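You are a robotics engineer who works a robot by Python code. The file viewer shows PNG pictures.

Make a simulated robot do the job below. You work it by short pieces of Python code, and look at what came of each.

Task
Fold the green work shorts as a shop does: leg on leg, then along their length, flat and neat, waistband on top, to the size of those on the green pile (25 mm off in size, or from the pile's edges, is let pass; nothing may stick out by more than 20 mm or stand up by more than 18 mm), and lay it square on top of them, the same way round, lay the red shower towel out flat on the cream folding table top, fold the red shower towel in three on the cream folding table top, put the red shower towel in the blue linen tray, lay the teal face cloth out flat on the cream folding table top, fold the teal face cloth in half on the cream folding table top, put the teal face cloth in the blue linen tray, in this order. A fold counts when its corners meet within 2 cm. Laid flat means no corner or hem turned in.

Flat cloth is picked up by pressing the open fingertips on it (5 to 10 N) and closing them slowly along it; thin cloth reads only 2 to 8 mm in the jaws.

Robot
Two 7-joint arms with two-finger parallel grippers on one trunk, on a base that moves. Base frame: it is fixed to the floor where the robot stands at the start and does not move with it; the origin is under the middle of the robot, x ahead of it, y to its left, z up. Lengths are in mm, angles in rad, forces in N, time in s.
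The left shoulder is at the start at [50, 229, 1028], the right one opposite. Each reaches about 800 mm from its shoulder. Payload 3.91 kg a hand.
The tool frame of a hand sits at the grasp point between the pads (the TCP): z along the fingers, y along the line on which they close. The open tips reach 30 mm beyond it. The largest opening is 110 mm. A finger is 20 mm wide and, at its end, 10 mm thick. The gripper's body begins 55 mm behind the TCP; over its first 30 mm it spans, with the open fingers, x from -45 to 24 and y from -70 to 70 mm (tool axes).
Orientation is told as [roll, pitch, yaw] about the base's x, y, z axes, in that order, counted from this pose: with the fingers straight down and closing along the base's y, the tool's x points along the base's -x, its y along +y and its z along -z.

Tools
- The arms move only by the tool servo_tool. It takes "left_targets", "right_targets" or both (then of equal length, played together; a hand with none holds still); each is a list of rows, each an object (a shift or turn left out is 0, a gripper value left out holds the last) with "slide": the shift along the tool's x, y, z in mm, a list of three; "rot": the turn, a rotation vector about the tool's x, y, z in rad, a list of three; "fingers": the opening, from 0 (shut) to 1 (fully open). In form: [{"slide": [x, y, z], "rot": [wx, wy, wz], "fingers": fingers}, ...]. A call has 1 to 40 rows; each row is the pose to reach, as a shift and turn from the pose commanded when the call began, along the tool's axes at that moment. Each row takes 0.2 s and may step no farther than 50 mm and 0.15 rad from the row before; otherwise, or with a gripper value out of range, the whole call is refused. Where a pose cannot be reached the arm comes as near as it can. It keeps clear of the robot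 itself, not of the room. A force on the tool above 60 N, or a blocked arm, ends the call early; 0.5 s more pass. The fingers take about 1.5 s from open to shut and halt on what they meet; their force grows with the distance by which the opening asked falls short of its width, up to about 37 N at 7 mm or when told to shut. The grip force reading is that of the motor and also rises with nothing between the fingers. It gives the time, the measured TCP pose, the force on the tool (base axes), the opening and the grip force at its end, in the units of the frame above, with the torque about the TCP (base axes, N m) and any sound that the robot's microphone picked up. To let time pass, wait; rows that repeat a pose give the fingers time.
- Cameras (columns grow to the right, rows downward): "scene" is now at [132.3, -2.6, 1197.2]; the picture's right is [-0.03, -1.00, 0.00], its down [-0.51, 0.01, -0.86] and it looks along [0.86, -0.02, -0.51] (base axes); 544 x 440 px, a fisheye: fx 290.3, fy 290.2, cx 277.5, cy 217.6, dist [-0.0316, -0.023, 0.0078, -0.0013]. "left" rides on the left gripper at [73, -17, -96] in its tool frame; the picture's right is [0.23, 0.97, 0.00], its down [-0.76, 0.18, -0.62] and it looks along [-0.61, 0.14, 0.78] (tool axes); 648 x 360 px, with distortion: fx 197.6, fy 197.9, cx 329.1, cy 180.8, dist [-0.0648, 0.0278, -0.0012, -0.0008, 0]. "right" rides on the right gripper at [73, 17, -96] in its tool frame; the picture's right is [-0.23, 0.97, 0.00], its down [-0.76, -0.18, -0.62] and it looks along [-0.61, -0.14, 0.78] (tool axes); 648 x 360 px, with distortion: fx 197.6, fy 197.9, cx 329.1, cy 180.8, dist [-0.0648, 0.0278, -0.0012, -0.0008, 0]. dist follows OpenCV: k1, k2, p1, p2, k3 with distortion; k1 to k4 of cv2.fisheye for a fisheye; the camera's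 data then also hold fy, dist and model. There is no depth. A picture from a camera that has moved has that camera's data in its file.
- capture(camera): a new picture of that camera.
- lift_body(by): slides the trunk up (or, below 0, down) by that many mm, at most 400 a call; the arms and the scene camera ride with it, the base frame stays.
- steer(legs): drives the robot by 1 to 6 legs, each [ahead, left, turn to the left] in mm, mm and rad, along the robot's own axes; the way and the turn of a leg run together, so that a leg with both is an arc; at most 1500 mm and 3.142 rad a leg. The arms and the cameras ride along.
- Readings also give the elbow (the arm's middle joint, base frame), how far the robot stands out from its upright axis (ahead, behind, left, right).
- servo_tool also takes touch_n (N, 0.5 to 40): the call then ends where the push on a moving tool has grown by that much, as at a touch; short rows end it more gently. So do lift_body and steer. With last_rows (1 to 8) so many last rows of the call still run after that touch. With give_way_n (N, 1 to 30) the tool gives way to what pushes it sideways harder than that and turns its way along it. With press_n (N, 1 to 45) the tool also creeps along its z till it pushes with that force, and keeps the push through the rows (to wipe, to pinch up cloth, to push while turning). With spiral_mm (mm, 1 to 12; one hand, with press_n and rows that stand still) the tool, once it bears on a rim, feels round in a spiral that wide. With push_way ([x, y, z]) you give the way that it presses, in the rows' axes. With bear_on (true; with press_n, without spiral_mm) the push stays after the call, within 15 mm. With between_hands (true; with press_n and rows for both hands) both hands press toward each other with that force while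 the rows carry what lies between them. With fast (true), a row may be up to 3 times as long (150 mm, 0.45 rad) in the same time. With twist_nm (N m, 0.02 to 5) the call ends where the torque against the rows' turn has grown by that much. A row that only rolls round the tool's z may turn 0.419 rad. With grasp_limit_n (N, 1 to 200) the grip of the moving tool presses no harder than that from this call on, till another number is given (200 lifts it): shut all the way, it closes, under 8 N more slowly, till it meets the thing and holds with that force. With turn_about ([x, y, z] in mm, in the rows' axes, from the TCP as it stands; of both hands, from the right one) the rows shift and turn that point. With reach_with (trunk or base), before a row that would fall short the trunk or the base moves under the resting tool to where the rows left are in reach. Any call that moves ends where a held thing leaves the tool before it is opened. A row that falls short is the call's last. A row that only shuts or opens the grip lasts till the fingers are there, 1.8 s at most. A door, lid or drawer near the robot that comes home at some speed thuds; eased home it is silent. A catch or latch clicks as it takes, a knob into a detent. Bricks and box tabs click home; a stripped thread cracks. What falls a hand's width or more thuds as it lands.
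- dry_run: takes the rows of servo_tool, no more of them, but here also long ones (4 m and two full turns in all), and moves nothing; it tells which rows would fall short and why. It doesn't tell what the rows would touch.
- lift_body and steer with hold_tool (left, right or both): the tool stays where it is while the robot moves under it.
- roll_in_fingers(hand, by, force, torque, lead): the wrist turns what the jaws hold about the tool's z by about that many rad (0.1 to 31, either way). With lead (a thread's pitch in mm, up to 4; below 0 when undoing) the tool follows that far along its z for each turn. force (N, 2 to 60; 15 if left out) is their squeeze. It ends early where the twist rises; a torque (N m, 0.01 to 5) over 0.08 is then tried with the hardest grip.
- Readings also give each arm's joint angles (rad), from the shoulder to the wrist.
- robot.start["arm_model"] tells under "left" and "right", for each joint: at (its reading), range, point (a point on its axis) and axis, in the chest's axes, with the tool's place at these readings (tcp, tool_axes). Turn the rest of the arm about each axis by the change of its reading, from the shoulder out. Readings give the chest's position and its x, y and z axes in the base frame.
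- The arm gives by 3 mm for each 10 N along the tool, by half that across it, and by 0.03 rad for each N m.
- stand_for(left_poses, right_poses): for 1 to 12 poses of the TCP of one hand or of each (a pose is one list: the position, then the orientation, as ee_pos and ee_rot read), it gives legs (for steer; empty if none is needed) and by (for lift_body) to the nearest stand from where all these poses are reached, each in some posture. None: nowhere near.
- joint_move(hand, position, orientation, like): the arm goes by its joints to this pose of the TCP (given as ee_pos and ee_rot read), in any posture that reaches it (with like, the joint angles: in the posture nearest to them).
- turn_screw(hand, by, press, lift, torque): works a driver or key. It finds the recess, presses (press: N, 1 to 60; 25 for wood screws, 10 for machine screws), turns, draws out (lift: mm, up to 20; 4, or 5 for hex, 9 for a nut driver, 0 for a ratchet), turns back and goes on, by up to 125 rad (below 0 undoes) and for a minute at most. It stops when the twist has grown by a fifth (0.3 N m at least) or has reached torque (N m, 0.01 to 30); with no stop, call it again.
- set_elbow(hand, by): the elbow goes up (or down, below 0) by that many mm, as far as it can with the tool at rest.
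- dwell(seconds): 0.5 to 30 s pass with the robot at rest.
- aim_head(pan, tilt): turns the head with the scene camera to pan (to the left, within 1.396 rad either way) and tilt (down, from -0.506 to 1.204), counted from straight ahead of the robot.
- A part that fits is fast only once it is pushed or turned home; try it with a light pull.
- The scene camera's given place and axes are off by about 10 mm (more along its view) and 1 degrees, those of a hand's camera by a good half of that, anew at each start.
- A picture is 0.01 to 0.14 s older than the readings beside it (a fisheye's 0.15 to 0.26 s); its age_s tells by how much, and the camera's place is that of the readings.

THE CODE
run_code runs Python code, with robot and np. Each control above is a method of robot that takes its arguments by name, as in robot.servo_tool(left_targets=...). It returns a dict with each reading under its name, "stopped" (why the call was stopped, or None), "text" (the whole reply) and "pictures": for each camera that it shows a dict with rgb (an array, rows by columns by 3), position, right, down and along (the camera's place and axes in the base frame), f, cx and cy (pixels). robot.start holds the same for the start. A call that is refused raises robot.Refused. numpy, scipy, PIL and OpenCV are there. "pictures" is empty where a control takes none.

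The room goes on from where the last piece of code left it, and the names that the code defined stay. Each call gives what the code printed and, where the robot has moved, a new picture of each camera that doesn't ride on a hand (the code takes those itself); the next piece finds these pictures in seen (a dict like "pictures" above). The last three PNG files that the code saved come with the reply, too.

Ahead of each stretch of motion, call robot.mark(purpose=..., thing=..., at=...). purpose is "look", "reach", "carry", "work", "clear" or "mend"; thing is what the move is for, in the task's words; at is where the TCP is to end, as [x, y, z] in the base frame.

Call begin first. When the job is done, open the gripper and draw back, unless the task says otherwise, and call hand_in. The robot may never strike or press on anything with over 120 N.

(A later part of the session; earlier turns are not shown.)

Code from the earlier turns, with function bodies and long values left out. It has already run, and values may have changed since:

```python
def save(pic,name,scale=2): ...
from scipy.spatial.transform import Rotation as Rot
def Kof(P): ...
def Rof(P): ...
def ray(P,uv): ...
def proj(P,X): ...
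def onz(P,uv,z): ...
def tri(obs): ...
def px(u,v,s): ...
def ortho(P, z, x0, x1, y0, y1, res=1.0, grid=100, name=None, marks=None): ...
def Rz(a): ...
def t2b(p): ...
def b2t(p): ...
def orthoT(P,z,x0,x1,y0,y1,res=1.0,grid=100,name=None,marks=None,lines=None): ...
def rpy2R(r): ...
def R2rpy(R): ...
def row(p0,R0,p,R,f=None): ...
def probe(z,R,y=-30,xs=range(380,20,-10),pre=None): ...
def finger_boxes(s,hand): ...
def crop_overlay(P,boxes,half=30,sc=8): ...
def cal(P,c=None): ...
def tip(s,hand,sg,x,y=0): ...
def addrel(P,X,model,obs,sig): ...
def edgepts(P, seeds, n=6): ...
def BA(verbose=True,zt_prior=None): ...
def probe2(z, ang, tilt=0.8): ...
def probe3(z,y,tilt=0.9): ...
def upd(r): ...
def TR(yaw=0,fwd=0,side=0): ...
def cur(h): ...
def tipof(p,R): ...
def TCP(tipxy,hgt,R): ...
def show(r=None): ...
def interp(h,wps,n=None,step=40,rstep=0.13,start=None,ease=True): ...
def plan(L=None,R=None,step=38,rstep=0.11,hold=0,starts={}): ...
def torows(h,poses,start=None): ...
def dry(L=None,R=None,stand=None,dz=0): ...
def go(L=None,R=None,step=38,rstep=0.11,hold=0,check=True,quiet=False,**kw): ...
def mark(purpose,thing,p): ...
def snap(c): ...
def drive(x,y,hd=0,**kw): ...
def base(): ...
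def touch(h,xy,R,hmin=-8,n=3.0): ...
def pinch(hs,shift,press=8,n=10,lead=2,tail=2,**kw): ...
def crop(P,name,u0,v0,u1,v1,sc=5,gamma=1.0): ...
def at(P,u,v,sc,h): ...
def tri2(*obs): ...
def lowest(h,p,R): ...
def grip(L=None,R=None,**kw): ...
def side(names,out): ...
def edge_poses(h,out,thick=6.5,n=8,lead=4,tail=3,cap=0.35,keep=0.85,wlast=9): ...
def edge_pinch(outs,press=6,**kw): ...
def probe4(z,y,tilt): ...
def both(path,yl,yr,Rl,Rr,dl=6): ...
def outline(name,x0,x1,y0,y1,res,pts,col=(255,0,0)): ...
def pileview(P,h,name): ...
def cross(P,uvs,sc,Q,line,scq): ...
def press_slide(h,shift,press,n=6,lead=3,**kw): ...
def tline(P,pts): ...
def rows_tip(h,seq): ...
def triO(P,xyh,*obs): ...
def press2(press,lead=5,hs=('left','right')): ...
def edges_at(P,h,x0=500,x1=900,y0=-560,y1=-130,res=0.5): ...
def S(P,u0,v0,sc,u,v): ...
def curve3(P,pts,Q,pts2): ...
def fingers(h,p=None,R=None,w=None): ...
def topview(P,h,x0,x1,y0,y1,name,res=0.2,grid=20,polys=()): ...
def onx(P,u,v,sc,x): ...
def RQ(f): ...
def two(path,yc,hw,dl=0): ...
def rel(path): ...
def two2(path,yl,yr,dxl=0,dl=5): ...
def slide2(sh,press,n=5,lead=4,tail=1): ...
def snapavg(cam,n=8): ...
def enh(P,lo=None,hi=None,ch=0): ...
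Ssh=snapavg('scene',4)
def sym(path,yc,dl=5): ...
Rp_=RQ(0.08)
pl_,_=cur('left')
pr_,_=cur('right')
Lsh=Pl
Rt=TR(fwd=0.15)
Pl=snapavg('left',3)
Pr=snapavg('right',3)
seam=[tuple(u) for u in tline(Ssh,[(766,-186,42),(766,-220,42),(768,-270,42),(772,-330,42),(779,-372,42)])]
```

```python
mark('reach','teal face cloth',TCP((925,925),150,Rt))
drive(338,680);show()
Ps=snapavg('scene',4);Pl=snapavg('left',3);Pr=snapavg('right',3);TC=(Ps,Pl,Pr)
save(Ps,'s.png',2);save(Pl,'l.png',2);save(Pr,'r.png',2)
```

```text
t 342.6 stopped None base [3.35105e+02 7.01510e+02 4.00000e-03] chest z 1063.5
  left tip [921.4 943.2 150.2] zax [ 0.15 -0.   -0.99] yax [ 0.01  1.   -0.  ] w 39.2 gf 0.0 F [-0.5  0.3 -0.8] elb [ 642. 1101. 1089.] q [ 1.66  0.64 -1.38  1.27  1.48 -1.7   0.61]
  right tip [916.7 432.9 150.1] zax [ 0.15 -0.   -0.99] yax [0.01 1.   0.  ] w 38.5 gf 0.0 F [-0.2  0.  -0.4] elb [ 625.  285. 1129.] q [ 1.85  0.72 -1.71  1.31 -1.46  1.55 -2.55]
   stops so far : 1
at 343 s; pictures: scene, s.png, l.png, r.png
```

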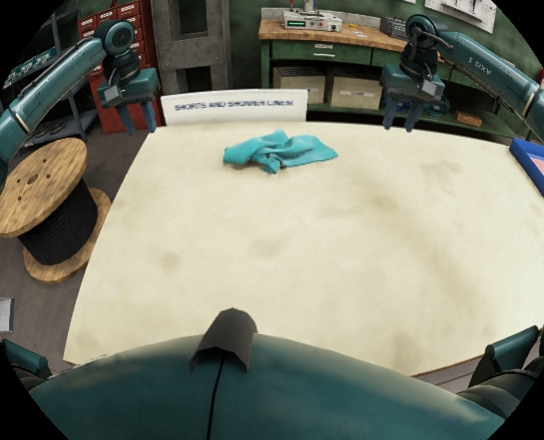

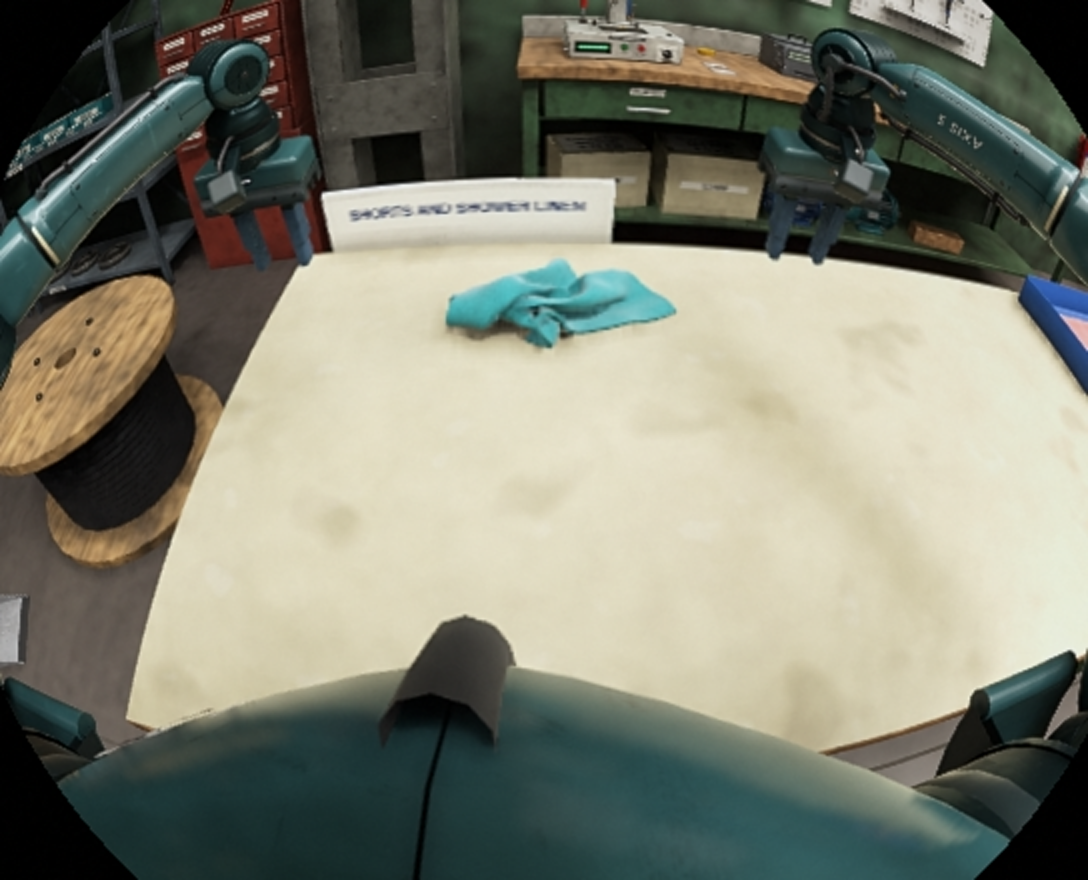

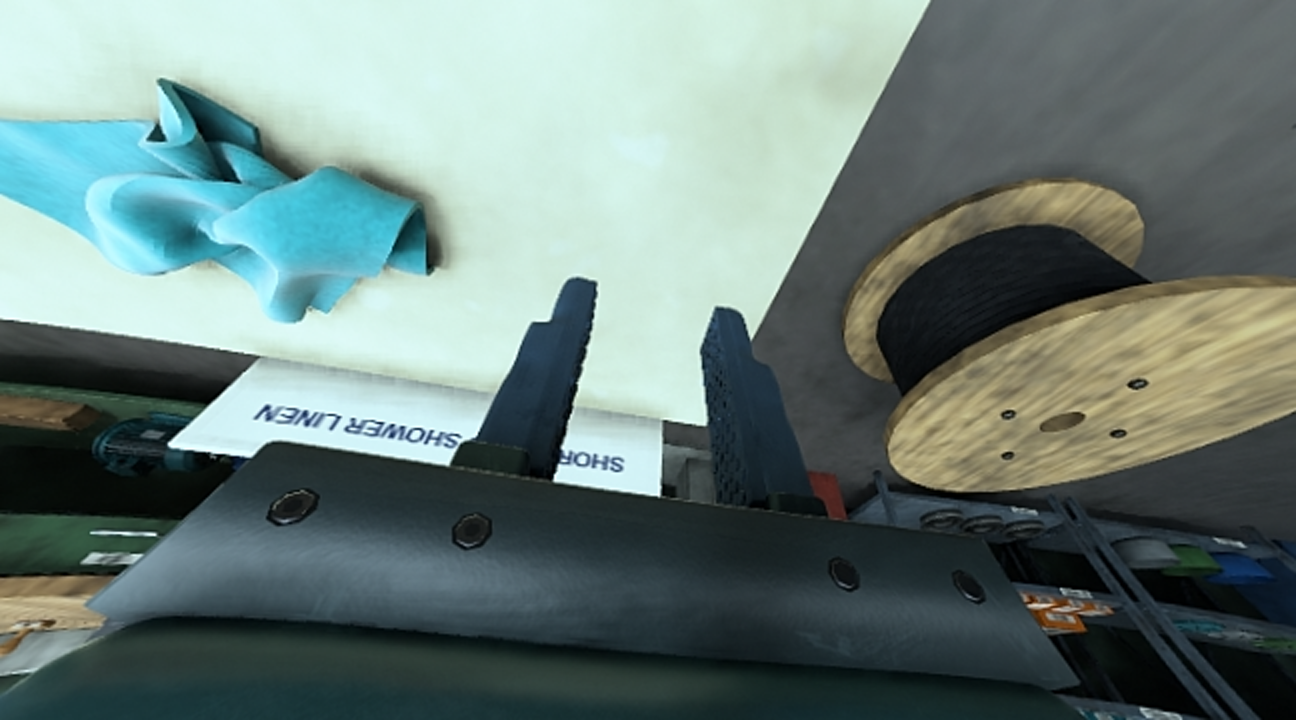

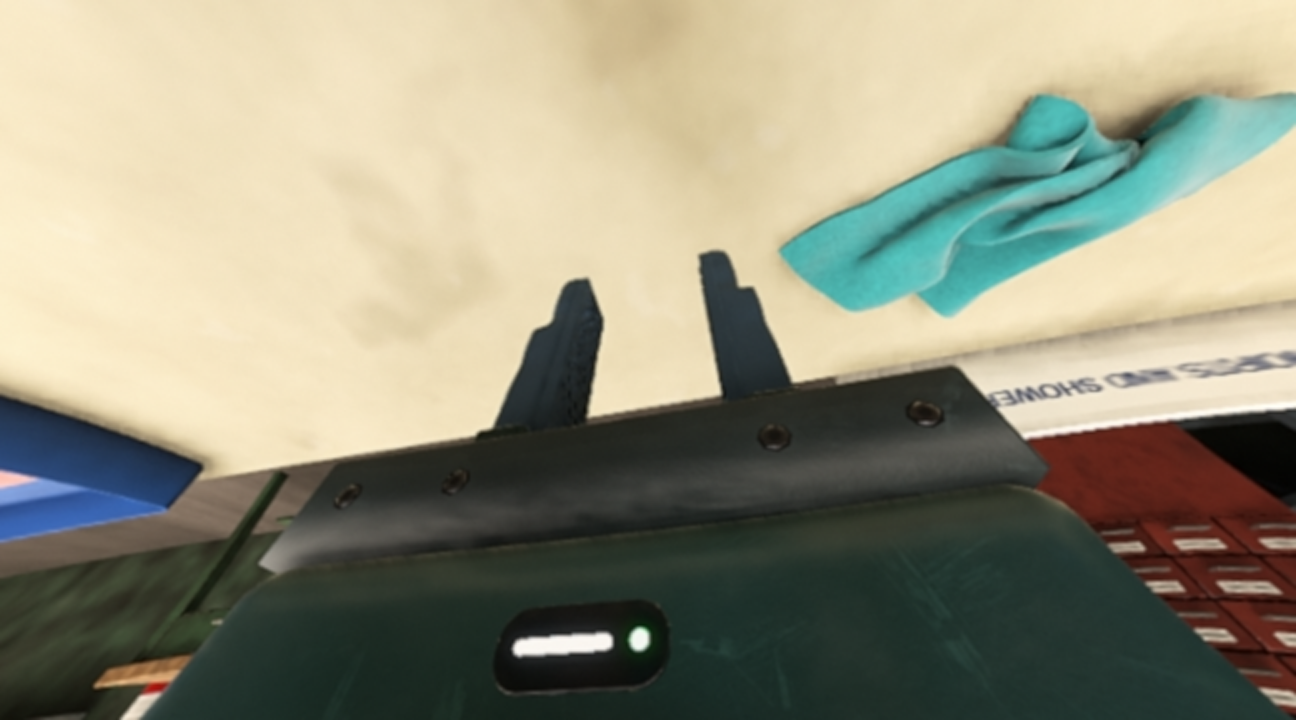

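```python
show()
Ps=snapavg('scene',4); Pl=snapavg('left',4); Pr=snapavg('right',4)
save(Ps,'s.png',2); save(Pl,'l.png',2); save(Pr,'r.png',2)
```

```text
t 342.6 stopped None base [3.35105e+02 7.01510e+02 4.00000e-03] chest z 1063.5
  left tip [921.4 943.2 150.2] zax [ 0.15 -0.   -0.99] yax [ 0.01  1.   -0.  ] w 39.2 gf 0.0 F [-0.5  0.3 -0.8] elb [ 642. 1101. 1089.] q [ 1.66  0.64 -1.38  1.27  1.48 -1.7   0.61]
  right tip [916.7 432.9 150.1] zax [ 0.15 -0.   -0.99] yax [0.01 1.   0.  ] w 38.5 gf 0.0 F [-0.2  0.  -0.4] elb [ 625.  285. 1129.] q [ 1.85  0.72 -1.71  1.31 -1.46  1.55 -2.55]
   stops so far : 1
at 343 s; pictures: s.png, l.png, r.png
```

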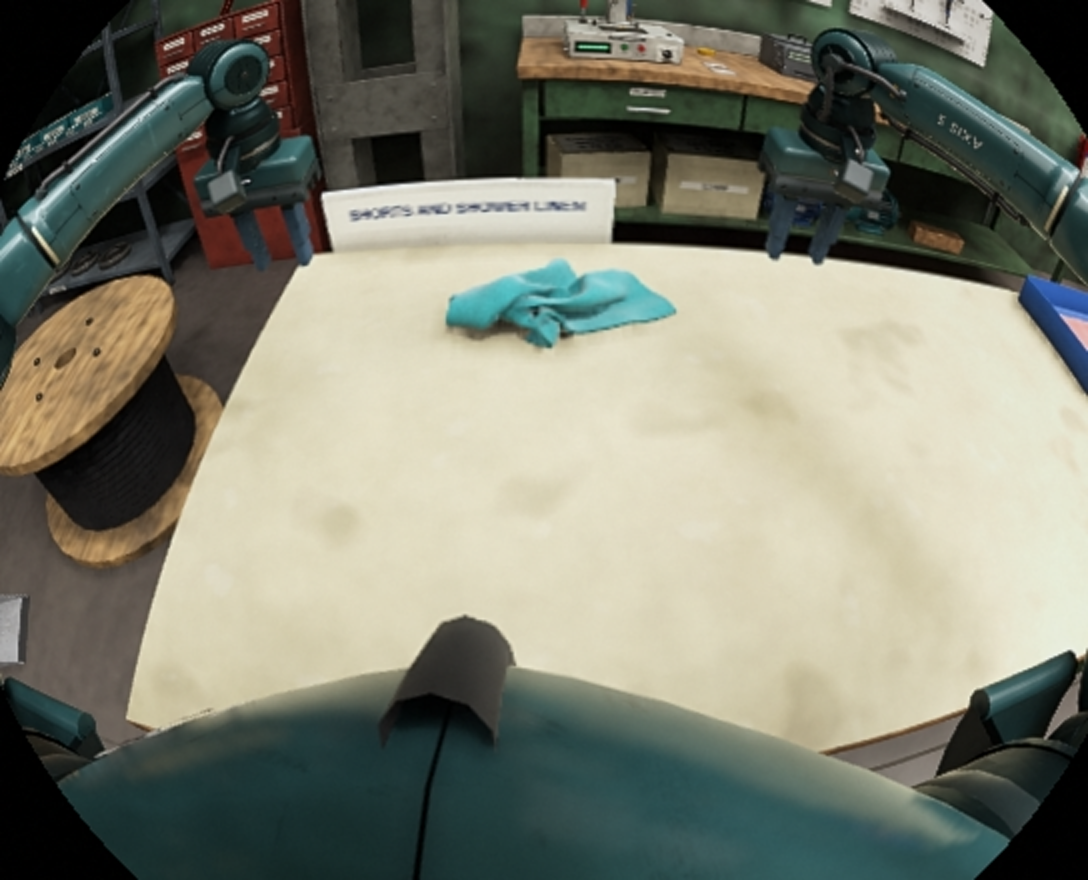

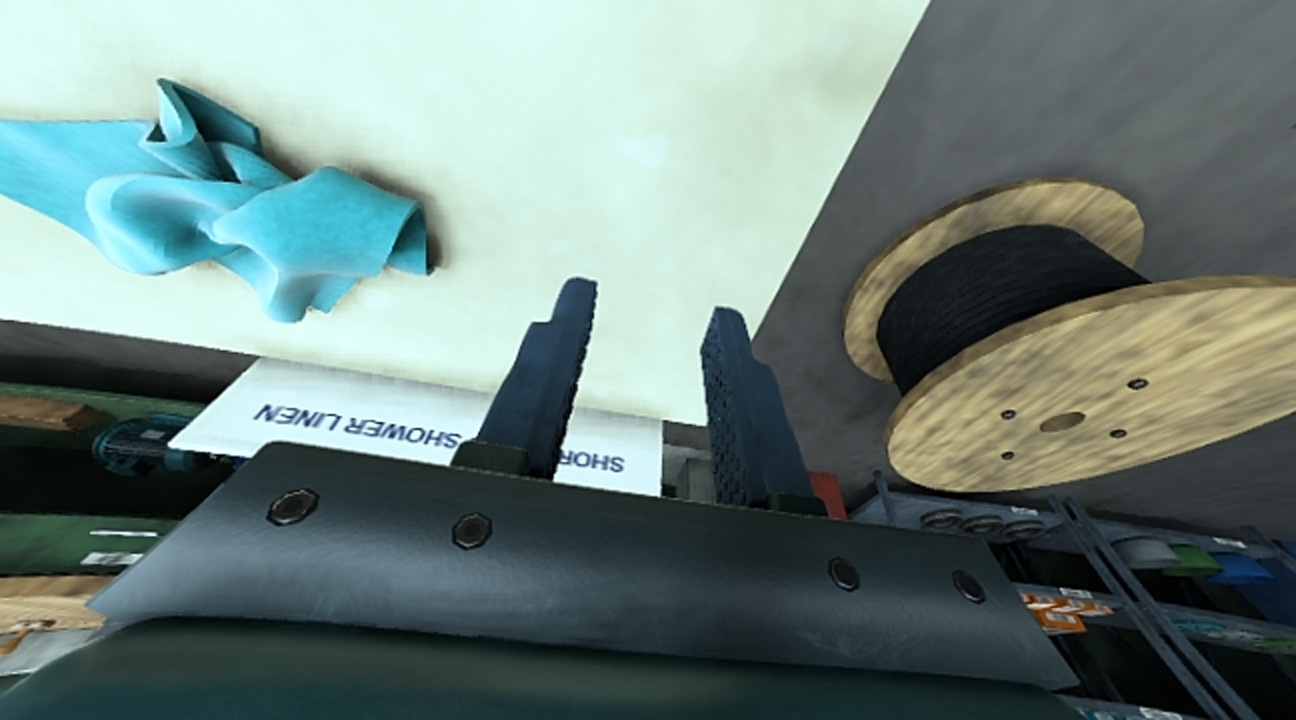

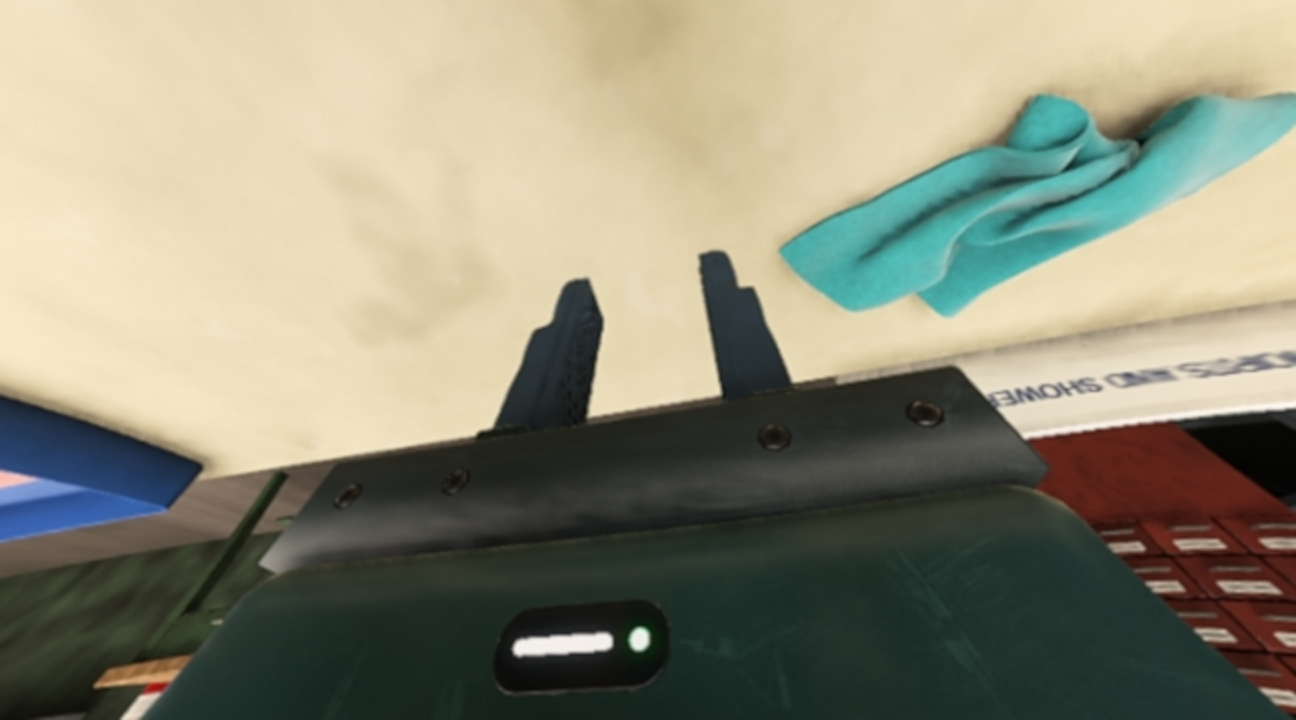

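```python
Ps=snapavg('scene',10); Pl=snapavg('left',10); Pr=snapavg('right',10)
crop(Ps,'s.png',212,120,348,184,9)
crop(Pl,'l.png',0,25,230,175,6)
crop(Pr,'r.png',380,35,648,170,5)
```

```text
at 343 s; pictures: s.png, l.png, r.png
```

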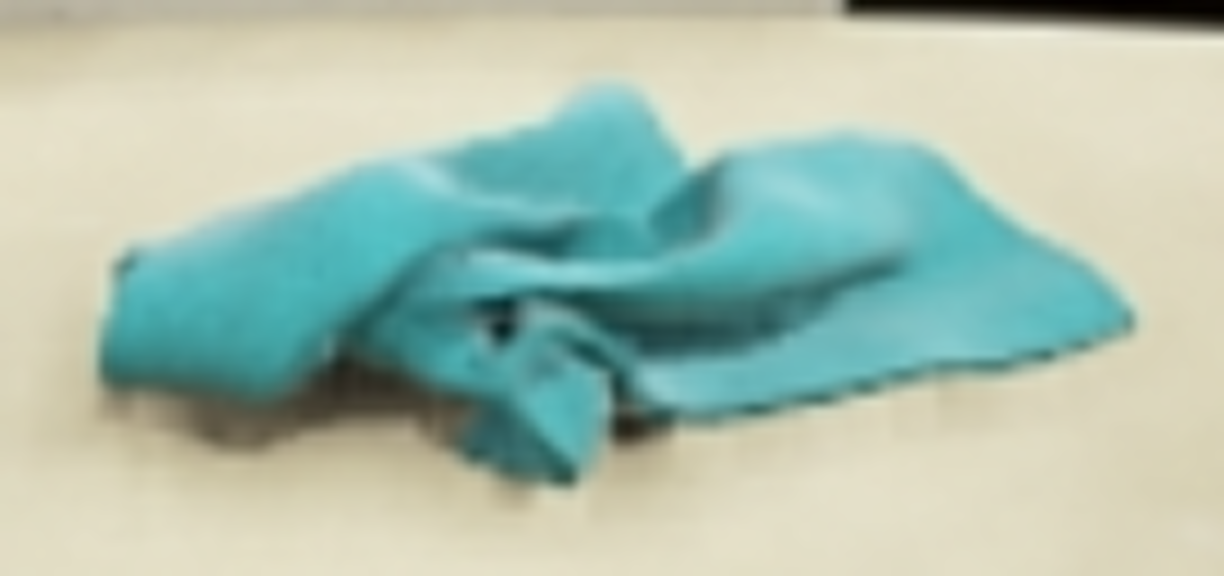

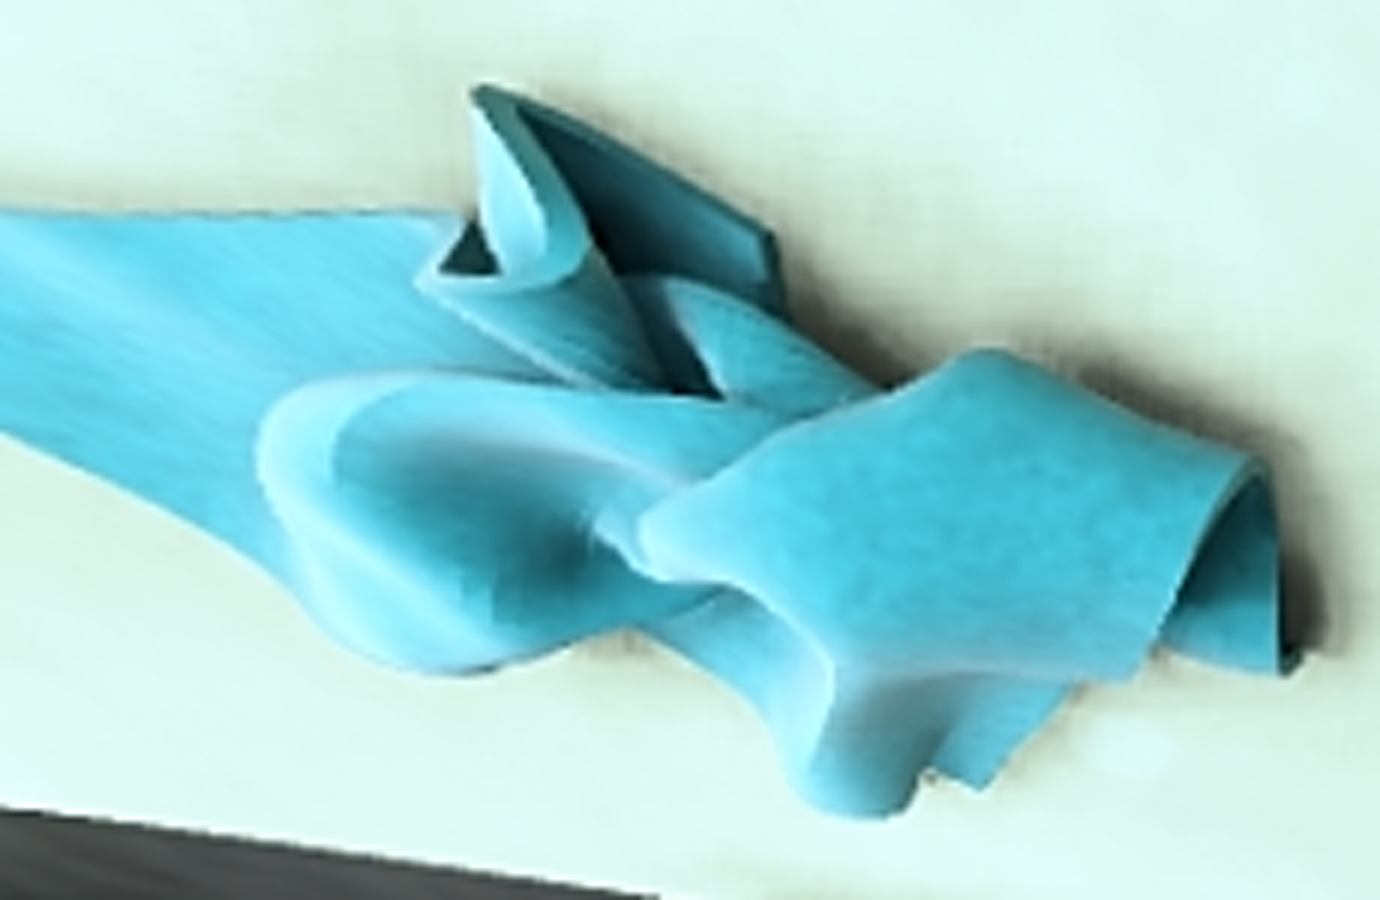

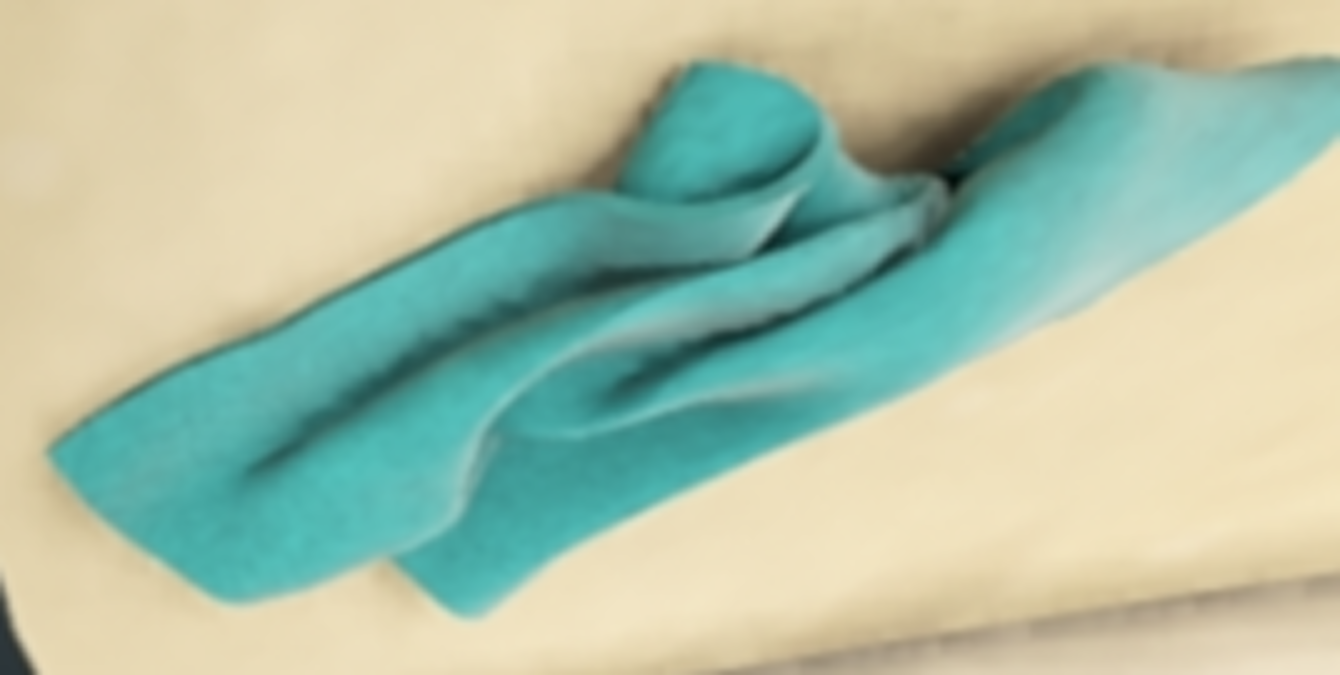

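```python
sS=lambda u,v:S(Ps,212,120,9,u,v); sL=lambda u,v:S(Pl,0,25,6,u,v); sR=lambda u,v:S(Pr,380,35,5,u,v)
print('A',tri2(sS(1135,322),sR(48,455)), at(*sS(1135,322),2), at(*sR(48,455),2))
print('tip',tri2(sS(572,487),sL(480,88),sR(695,62)),tri2(sS(572,487),sL(480,88)),tri2(sL(480,88),sR(695,62)))
for h in (0,5,10,20): print(h,'B',at(*sL(770,235),h),'B2',at(*sL(783,305),h),'sceneB',at(*sS(465,445),h),at(*sS(478,410),h))
print('kink',tri2(sS(680,420),sL(440,215)),tri2(sL(465,215),sR(600,190)))
print('peak',tri2(sL(420,282),sR(805,185)))
print('leftfold',tri2(sS(105,378),sL(1262,462)))
print('lower',tri2(sS(118,268),sL(1290,668)))
for h in (0,10,20,30,40): print(h,'top corner',at(*sL(1135,680),h),'far',at(*sL(985,790),h),'lower',at(*sL(1290,668),h))
print('farpk',tri2(sS(610,82),sR(470,615)),tri2(sS(610,82),sL(860,815)))
topview(Pl,5,900,1200,480,880,'l.png',res=0.35)
topview(Pr,5,900,1200,480,880,'r.png',res=0.35)
topview(Ps,5,900,1200,480,880,'s.png',res=0.35)
```

```text
A (array([ 1.0179e+03,  5.1920e+02, -5.0000e-01]), [1.8, 1.8]) [1016.9  520.9] [1014.6  517.3]
tip (array([940.7, 672.5,   6.5]), [4.5, 4.6, 3.0]) (array([939.2, 675.1,  10.1]), [4.0, 4.0]) (array([941. , 668.9,   7.7]), [2.6, 2.6])
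0 B [960.5 696.6] B2 [975.  691.7] sceneB [962.9 703.5] [977.4 700.4]
5 B [958.  701.2] B2 [972.2 696.4] sceneB [956.7 703.3] [971.  700.2]
10 B [955.5 705.8] B2 [969.4 701.1] sceneB [950.4 703.1] [964.6 700. ]
20 B [950.4 715. ] B2 [963.8 710.5] sceneB [937.9 702.7] [951.7 699.7]
kink (array([967.1, 647.9,   7.7]), [2.7, 2.7]) (array([963.7, 655.2,  12.3]), [1.9, 1.9])
peak (array([959.1, 676.4,  43.6]), [3.2, 3.2])
leftfold (array([977.7, 795.5,  14.3]), [1.5, 1.5])
lower (array([1025. ,  796.3,   19.5]), [4.4, 4.4])
0 top corner [1061.   737.5] far [1115.4  678.8] lower [1046.7  781.2]
10 top corner [1052.   745.1] far [1104.2  688.7] lower [1038.2  787.1]
20 top corner [1043.   752.7] far [1093.1  698.6] lower [1029.8  793. ]
30 top corner [1034.   760.3] far [1081.9  708.6] lower [1021.4  798.8]
40 top corner [1024.9  767.9] far [1070.7  718.5] lower [1012.9  804.7]
farpk (array([1103.5,  662.6,   21.3]), [2.6, 2.6]) (array([1107.1,  663.1,   23.4]), [1.1, 1.1])
at 343 s; pictures: l.png, r.png, s.png
```

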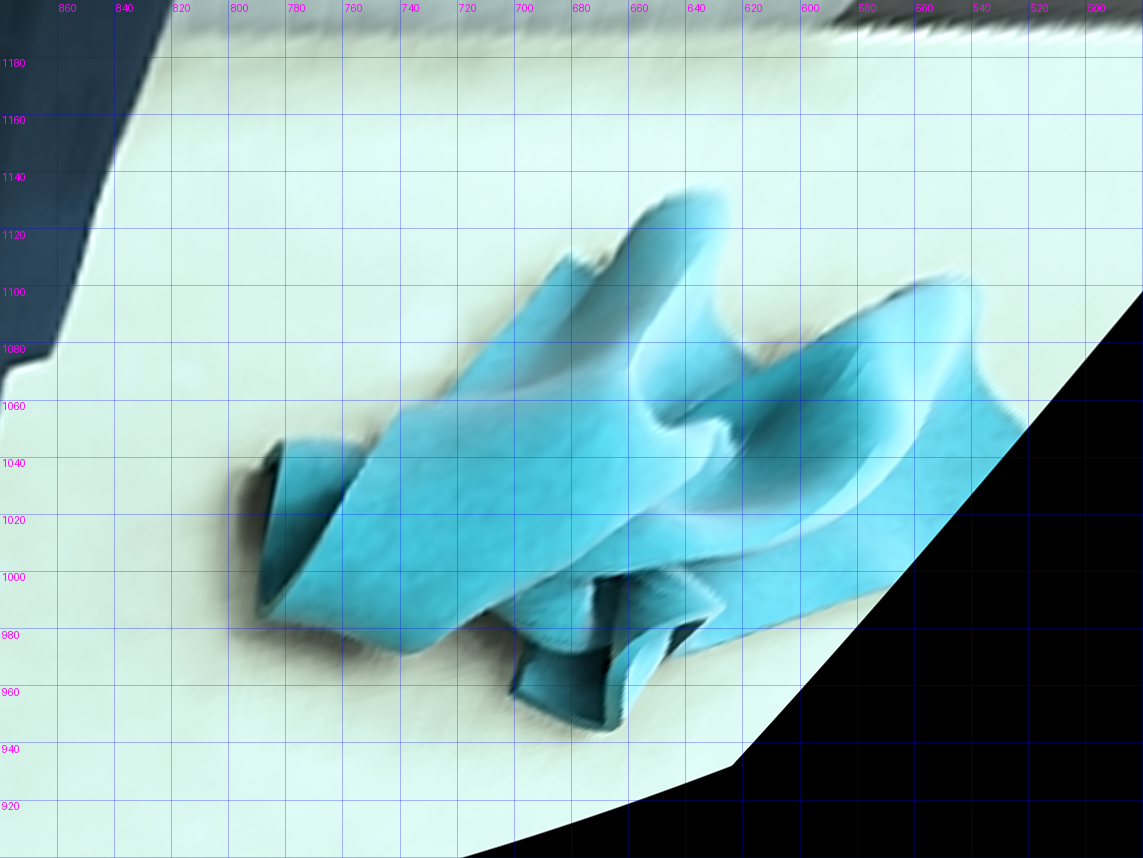

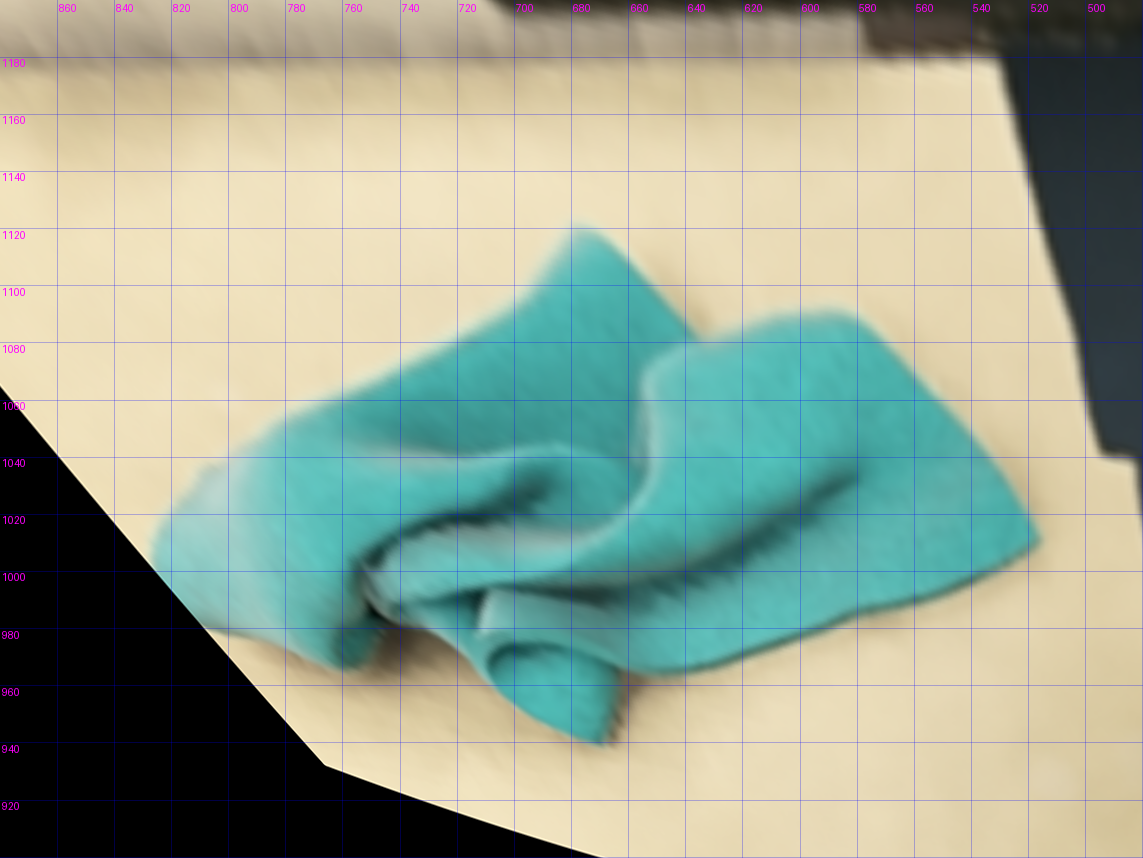

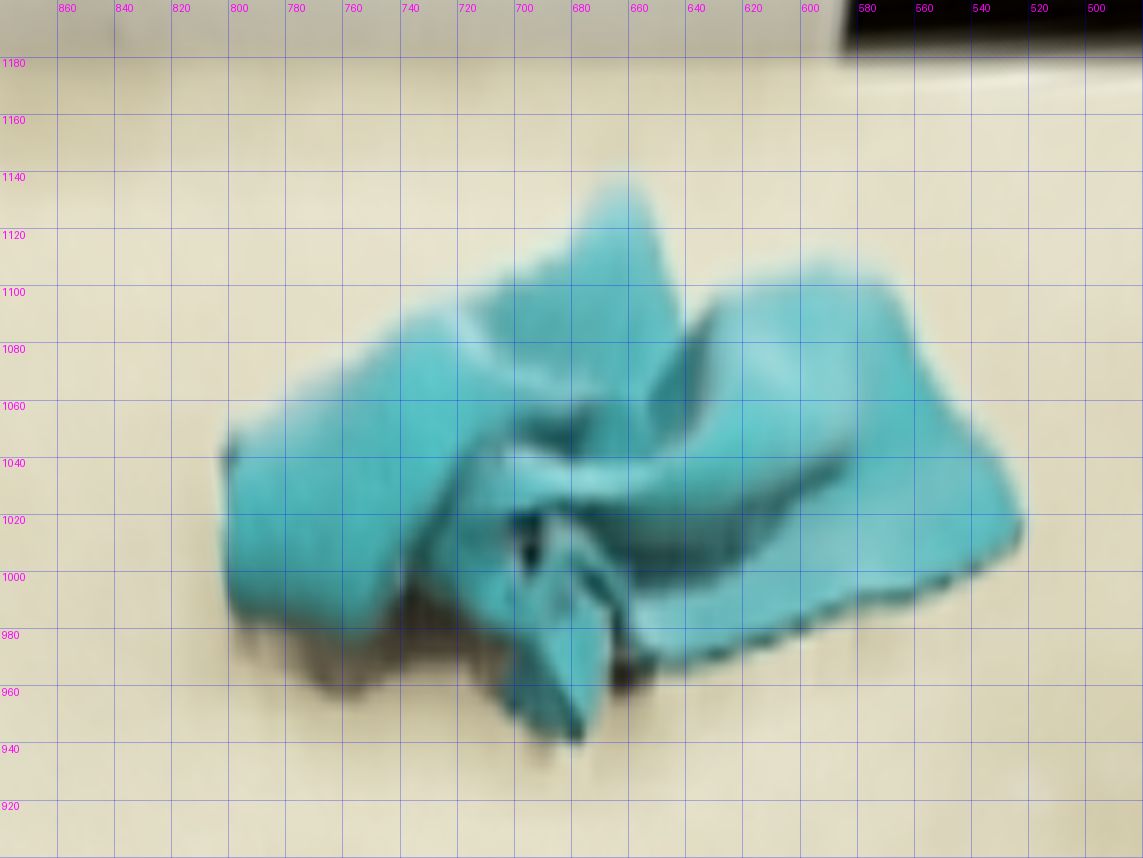

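```python
def edgeR(out,tilt,along=0.0):
    "tool orientation closing along out (table xy), outer finger lower by tilt; yaw in (-pi,0]"
    out=np.array([out[0],out[1],0.]);out/=np.linalg.norm(out)
    yaw=np.arctan2(out[1],out[0])-np.pi/2
    while yaw>0.3: yaw-=np.pi
    while yaw<=-np.pi+0.3: yaw+=np.pi
    ax=np.cross([0,0,1.],out)
    return Rot.from_rotvec(ax*tilt).as_matrix()@Rot.from_rotvec(out*along).as_matrix()@TR(yaw=yaw),yaw
nA=np.array([-0.90,-0.43]);nA/=np.linalg.norm(nA)
for tl,al in((0.12,0),(0.15,0),(0.12,-0.1),(0.12,0.1)):
    RA,yw=edgeR(nA,tl,al);print(tl,al,yw,RA[:,2].round(2),RA[:,1].round(2))
    for st in (None,(346,701,0),(346,740,0)):
        print('  ',st,dry(R=[(TCP((1017,540),35,RA),RA),(TCP((1017,540),0,RA),RA)],stand=st)[:260])
```

```text
0.12 0 -1.1250840141662612 [ 0.11  0.05 -0.99] [0.9  0.43 0.12]
   None every row is in reach
   (346, 701, 0) every row is in reach
   (346, 740, 0) every row is in reach
0.15 0 -1.1250840141662612 [ 0.13  0.06 -0.99] [0.89 0.43 0.15]
   None every row is in reach
   (346, 701, 0) every row is in reach
   (346, 740, 0) every row is in reach
0.12 -0.1 -1.1250840141662612 [ 0.06  0.14 -0.99] [0.9  0.43 0.12]
   None right hand would fall short: row 1, 2 (row 1: joint 4 at its end (1 is at the shoulder); short by 9.0 mm and 0.052 rad; no clear posture reaches the last pose from here; it does with the base 100.0 mm ahead and 0.0 to the left; it does with the tool turned by 
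   (346, 701, 0) every row is in reach
   (346, 740, 0) every row is in reach
0.12 0.1 -1.1250840141662612 [ 0.15 -0.04 -0.99] [0.9  0.43 0.12]
   None every row is in reach
   (346, 701, 0) every row is in reach
   (346, 740, 0) every row is in reach
at 343 s; pictures: scene
```

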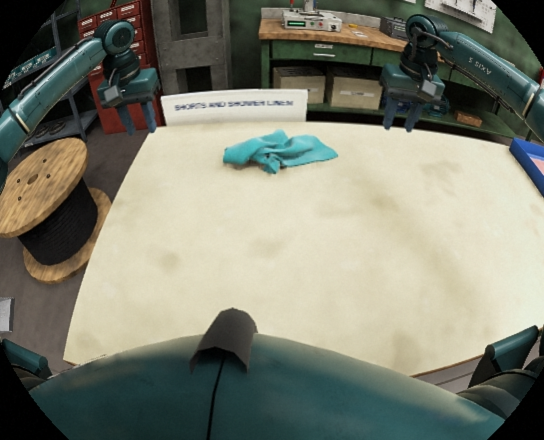

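```python
RA,_=edgeR(nA,0.12,0.03)
mark('reach','teal face cloth',TCP((1017,538),3,RA))
go(R=[(TCP((1016,538),32,RA),RA,0.30)])
Pr=snapavg('right',6);Ps=snapavg('scene',6);Pl=snapavg('left',4)
p,R=cur('right')
pd=p.copy();pd[2]-=30
save(Pr,'r.png',2)
topview(Pr,3,950,1090,470,640,'l.png',res=0.16,grid=10,polys=[q[:,:2] for q in fingers('right',pd,R)])
crop(Ps,'s.png',212,100,380,190,7)
```

```text
t 345.4 stopped None base [3.35173e+02 7.01864e+02 4.00000e-03] chest z 1063.5
  left tip [921.4 943.4 150.1] zax [ 0.15 -0.01 -0.99] yax [ 0.01  1.   -0.01] w 39.2 gf 0.0 F [-0.4  0.3 -0.8] elb [ 642. 1101. 1089.] q [ 1.66  0.64 -1.38  1.27  1.48 -1.7   0.61]
  right tip [1016.   538.8   31.8] zax [ 0.12  0.03 -0.99] yax [0.9  0.43 0.12] w 32.5 gf 0.0 F [ 0.1 -0.1  0. ] elb [ 697.  466. 1060.] q [ 1.57  0.09 -1.71  0.38 -1.45  1.4  -1.72]
   right joints allow a turn about the tool's z of : [4.712, -1.222]
   stops so far : 1
at 345 s; pictures: scene, r.png, l.png, s.png
```

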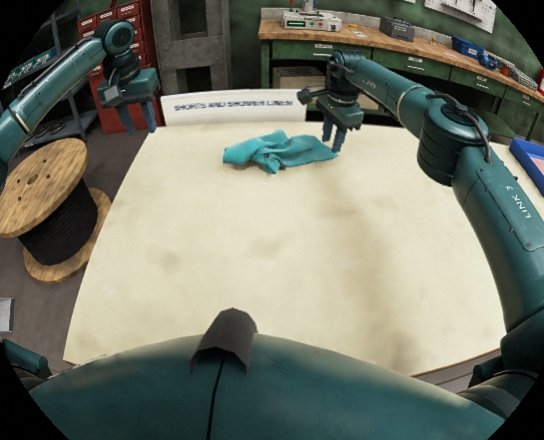

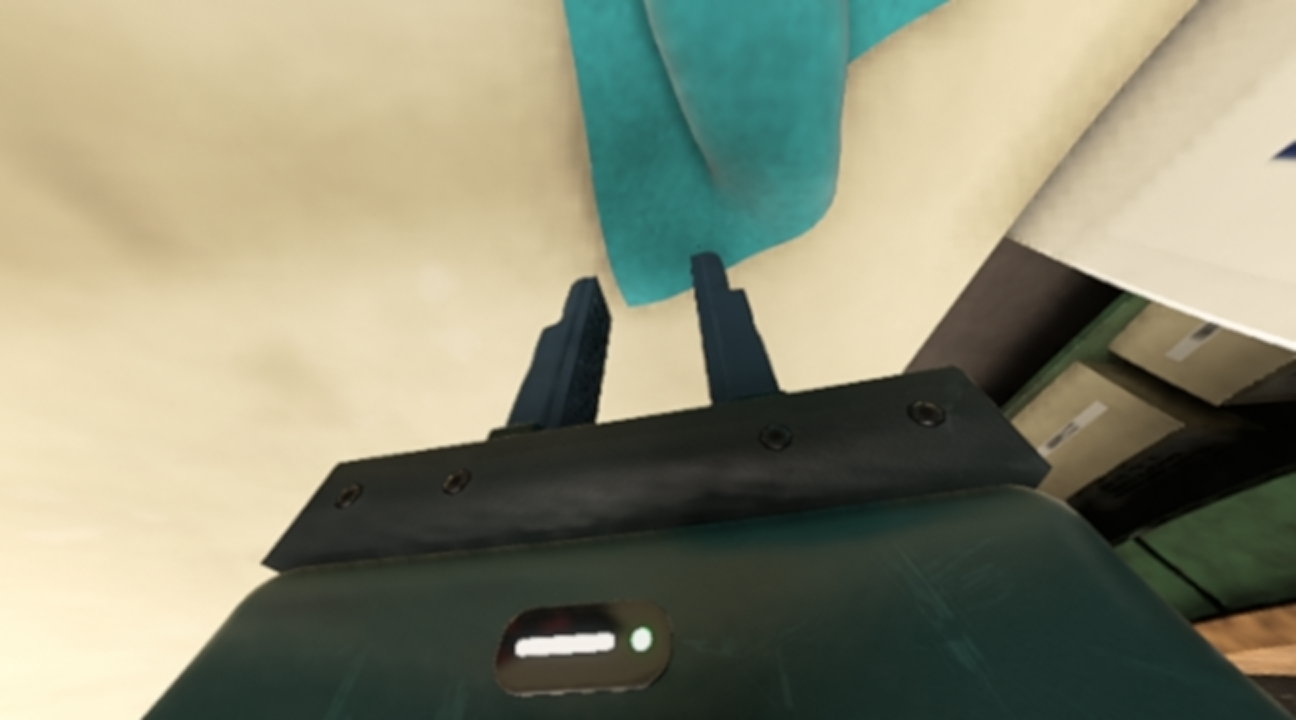

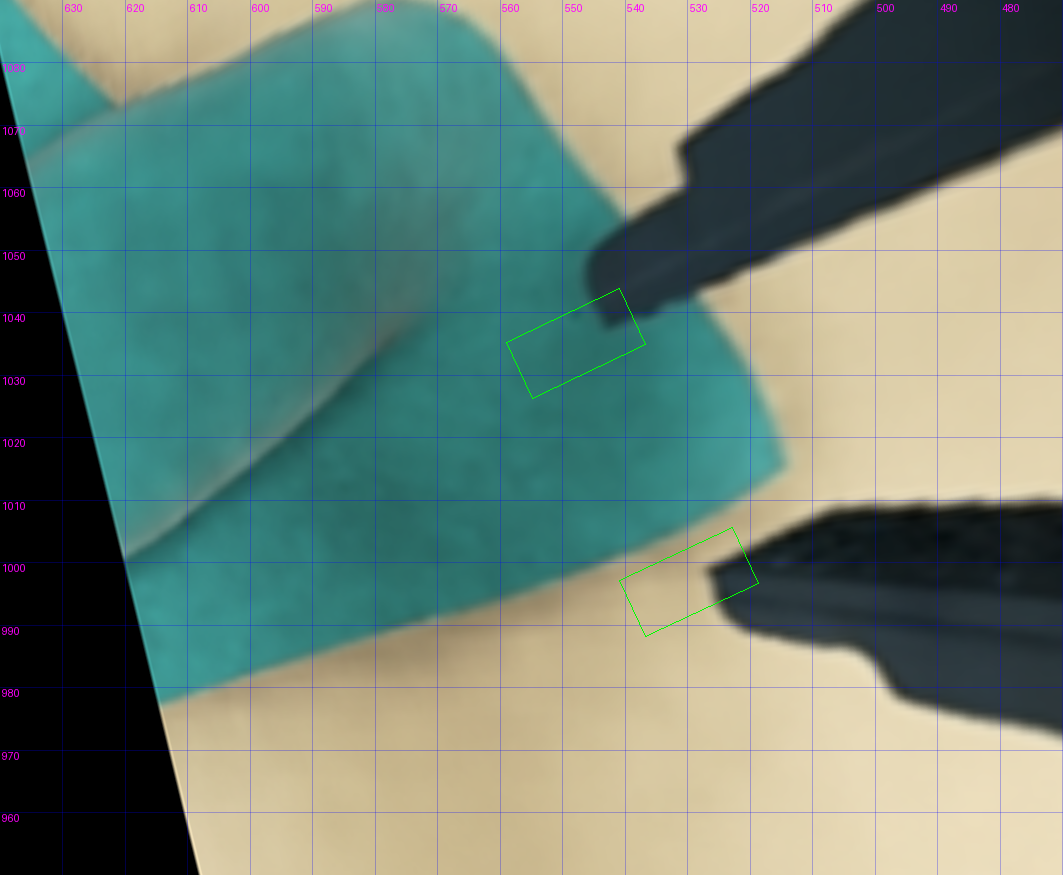

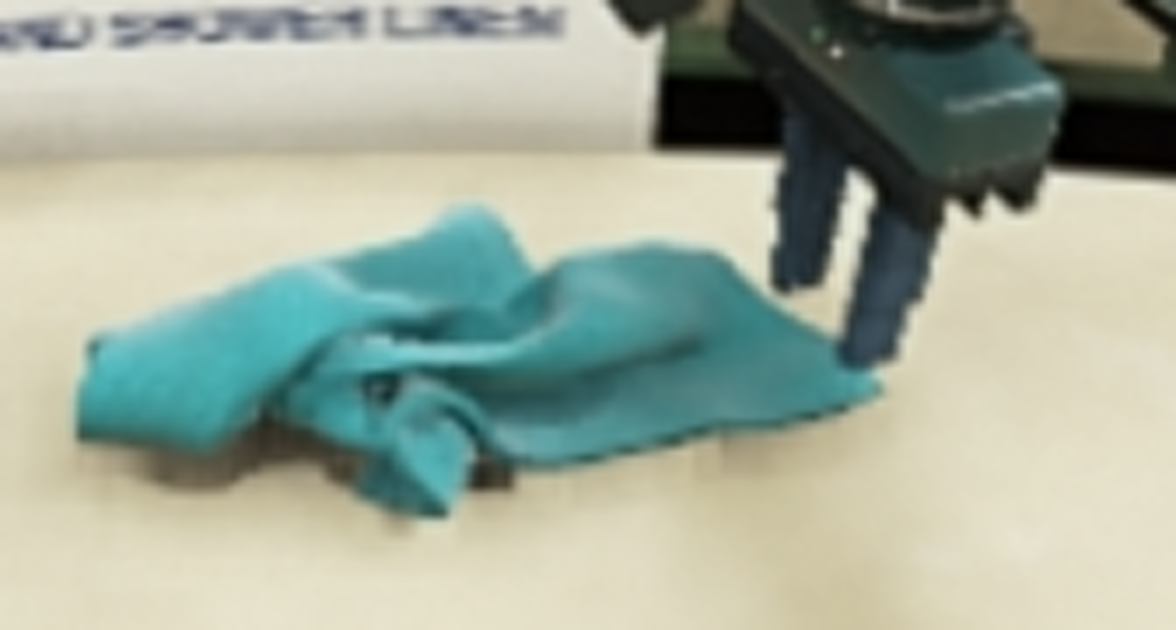

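```python
mark('reach','teal face cloth',TCP((1017,534.5),3,RA))
go(R=[(TCP((1017,534.5),8,RA),RA)],step=14,quiet=True)
r=edge_pinch({'right':tuple(nA)},press=6.5,thick=4.5,lead=5)
Pr=snapavg('right',4);Ps=snapavg('scene',4)
crop(Pr,'r.png',230,60,430,220,5);crop(Ps,'s.png',212,100,380,190,7)
```

```text
t 349.7 stopped None base [3.34542e+02 7.01816e+02 4.00000e-03] chest z 1063.5
  left tip [920.8 943.5 150.5] zax [ 0.15 -0.01 -0.99] yax [ 0.01  1.   -0.01] w 39.2 gf 0.1 F [-0.3  0.4 -0.8] elb [ 642. 1101. 1089.] q [ 1.66  0.64 -1.38  1.27  1.48 -1.7   0.61]
  right tip [1027.3  539.1    4.7] zax [ 0.32  0.12 -0.94] yax [0.85 0.41 0.34] w 3.5 gf 37.5 F [-2.7 -1.3  5.4] elb [ 685.  390. 1049.] q [ 1.53  0.34 -1.73  0.83 -1.53  1.08 -1.51]
   left_mean force : [-0.1, 0.46, -0.78]
   right_mean force : [-3.71, 0.67, 5.45]
   right joints allow a turn about the tool's z of : [4.538, -1.396]
   stops so far : 1
at 350 s; pictures: scene, r.png, s.png
```

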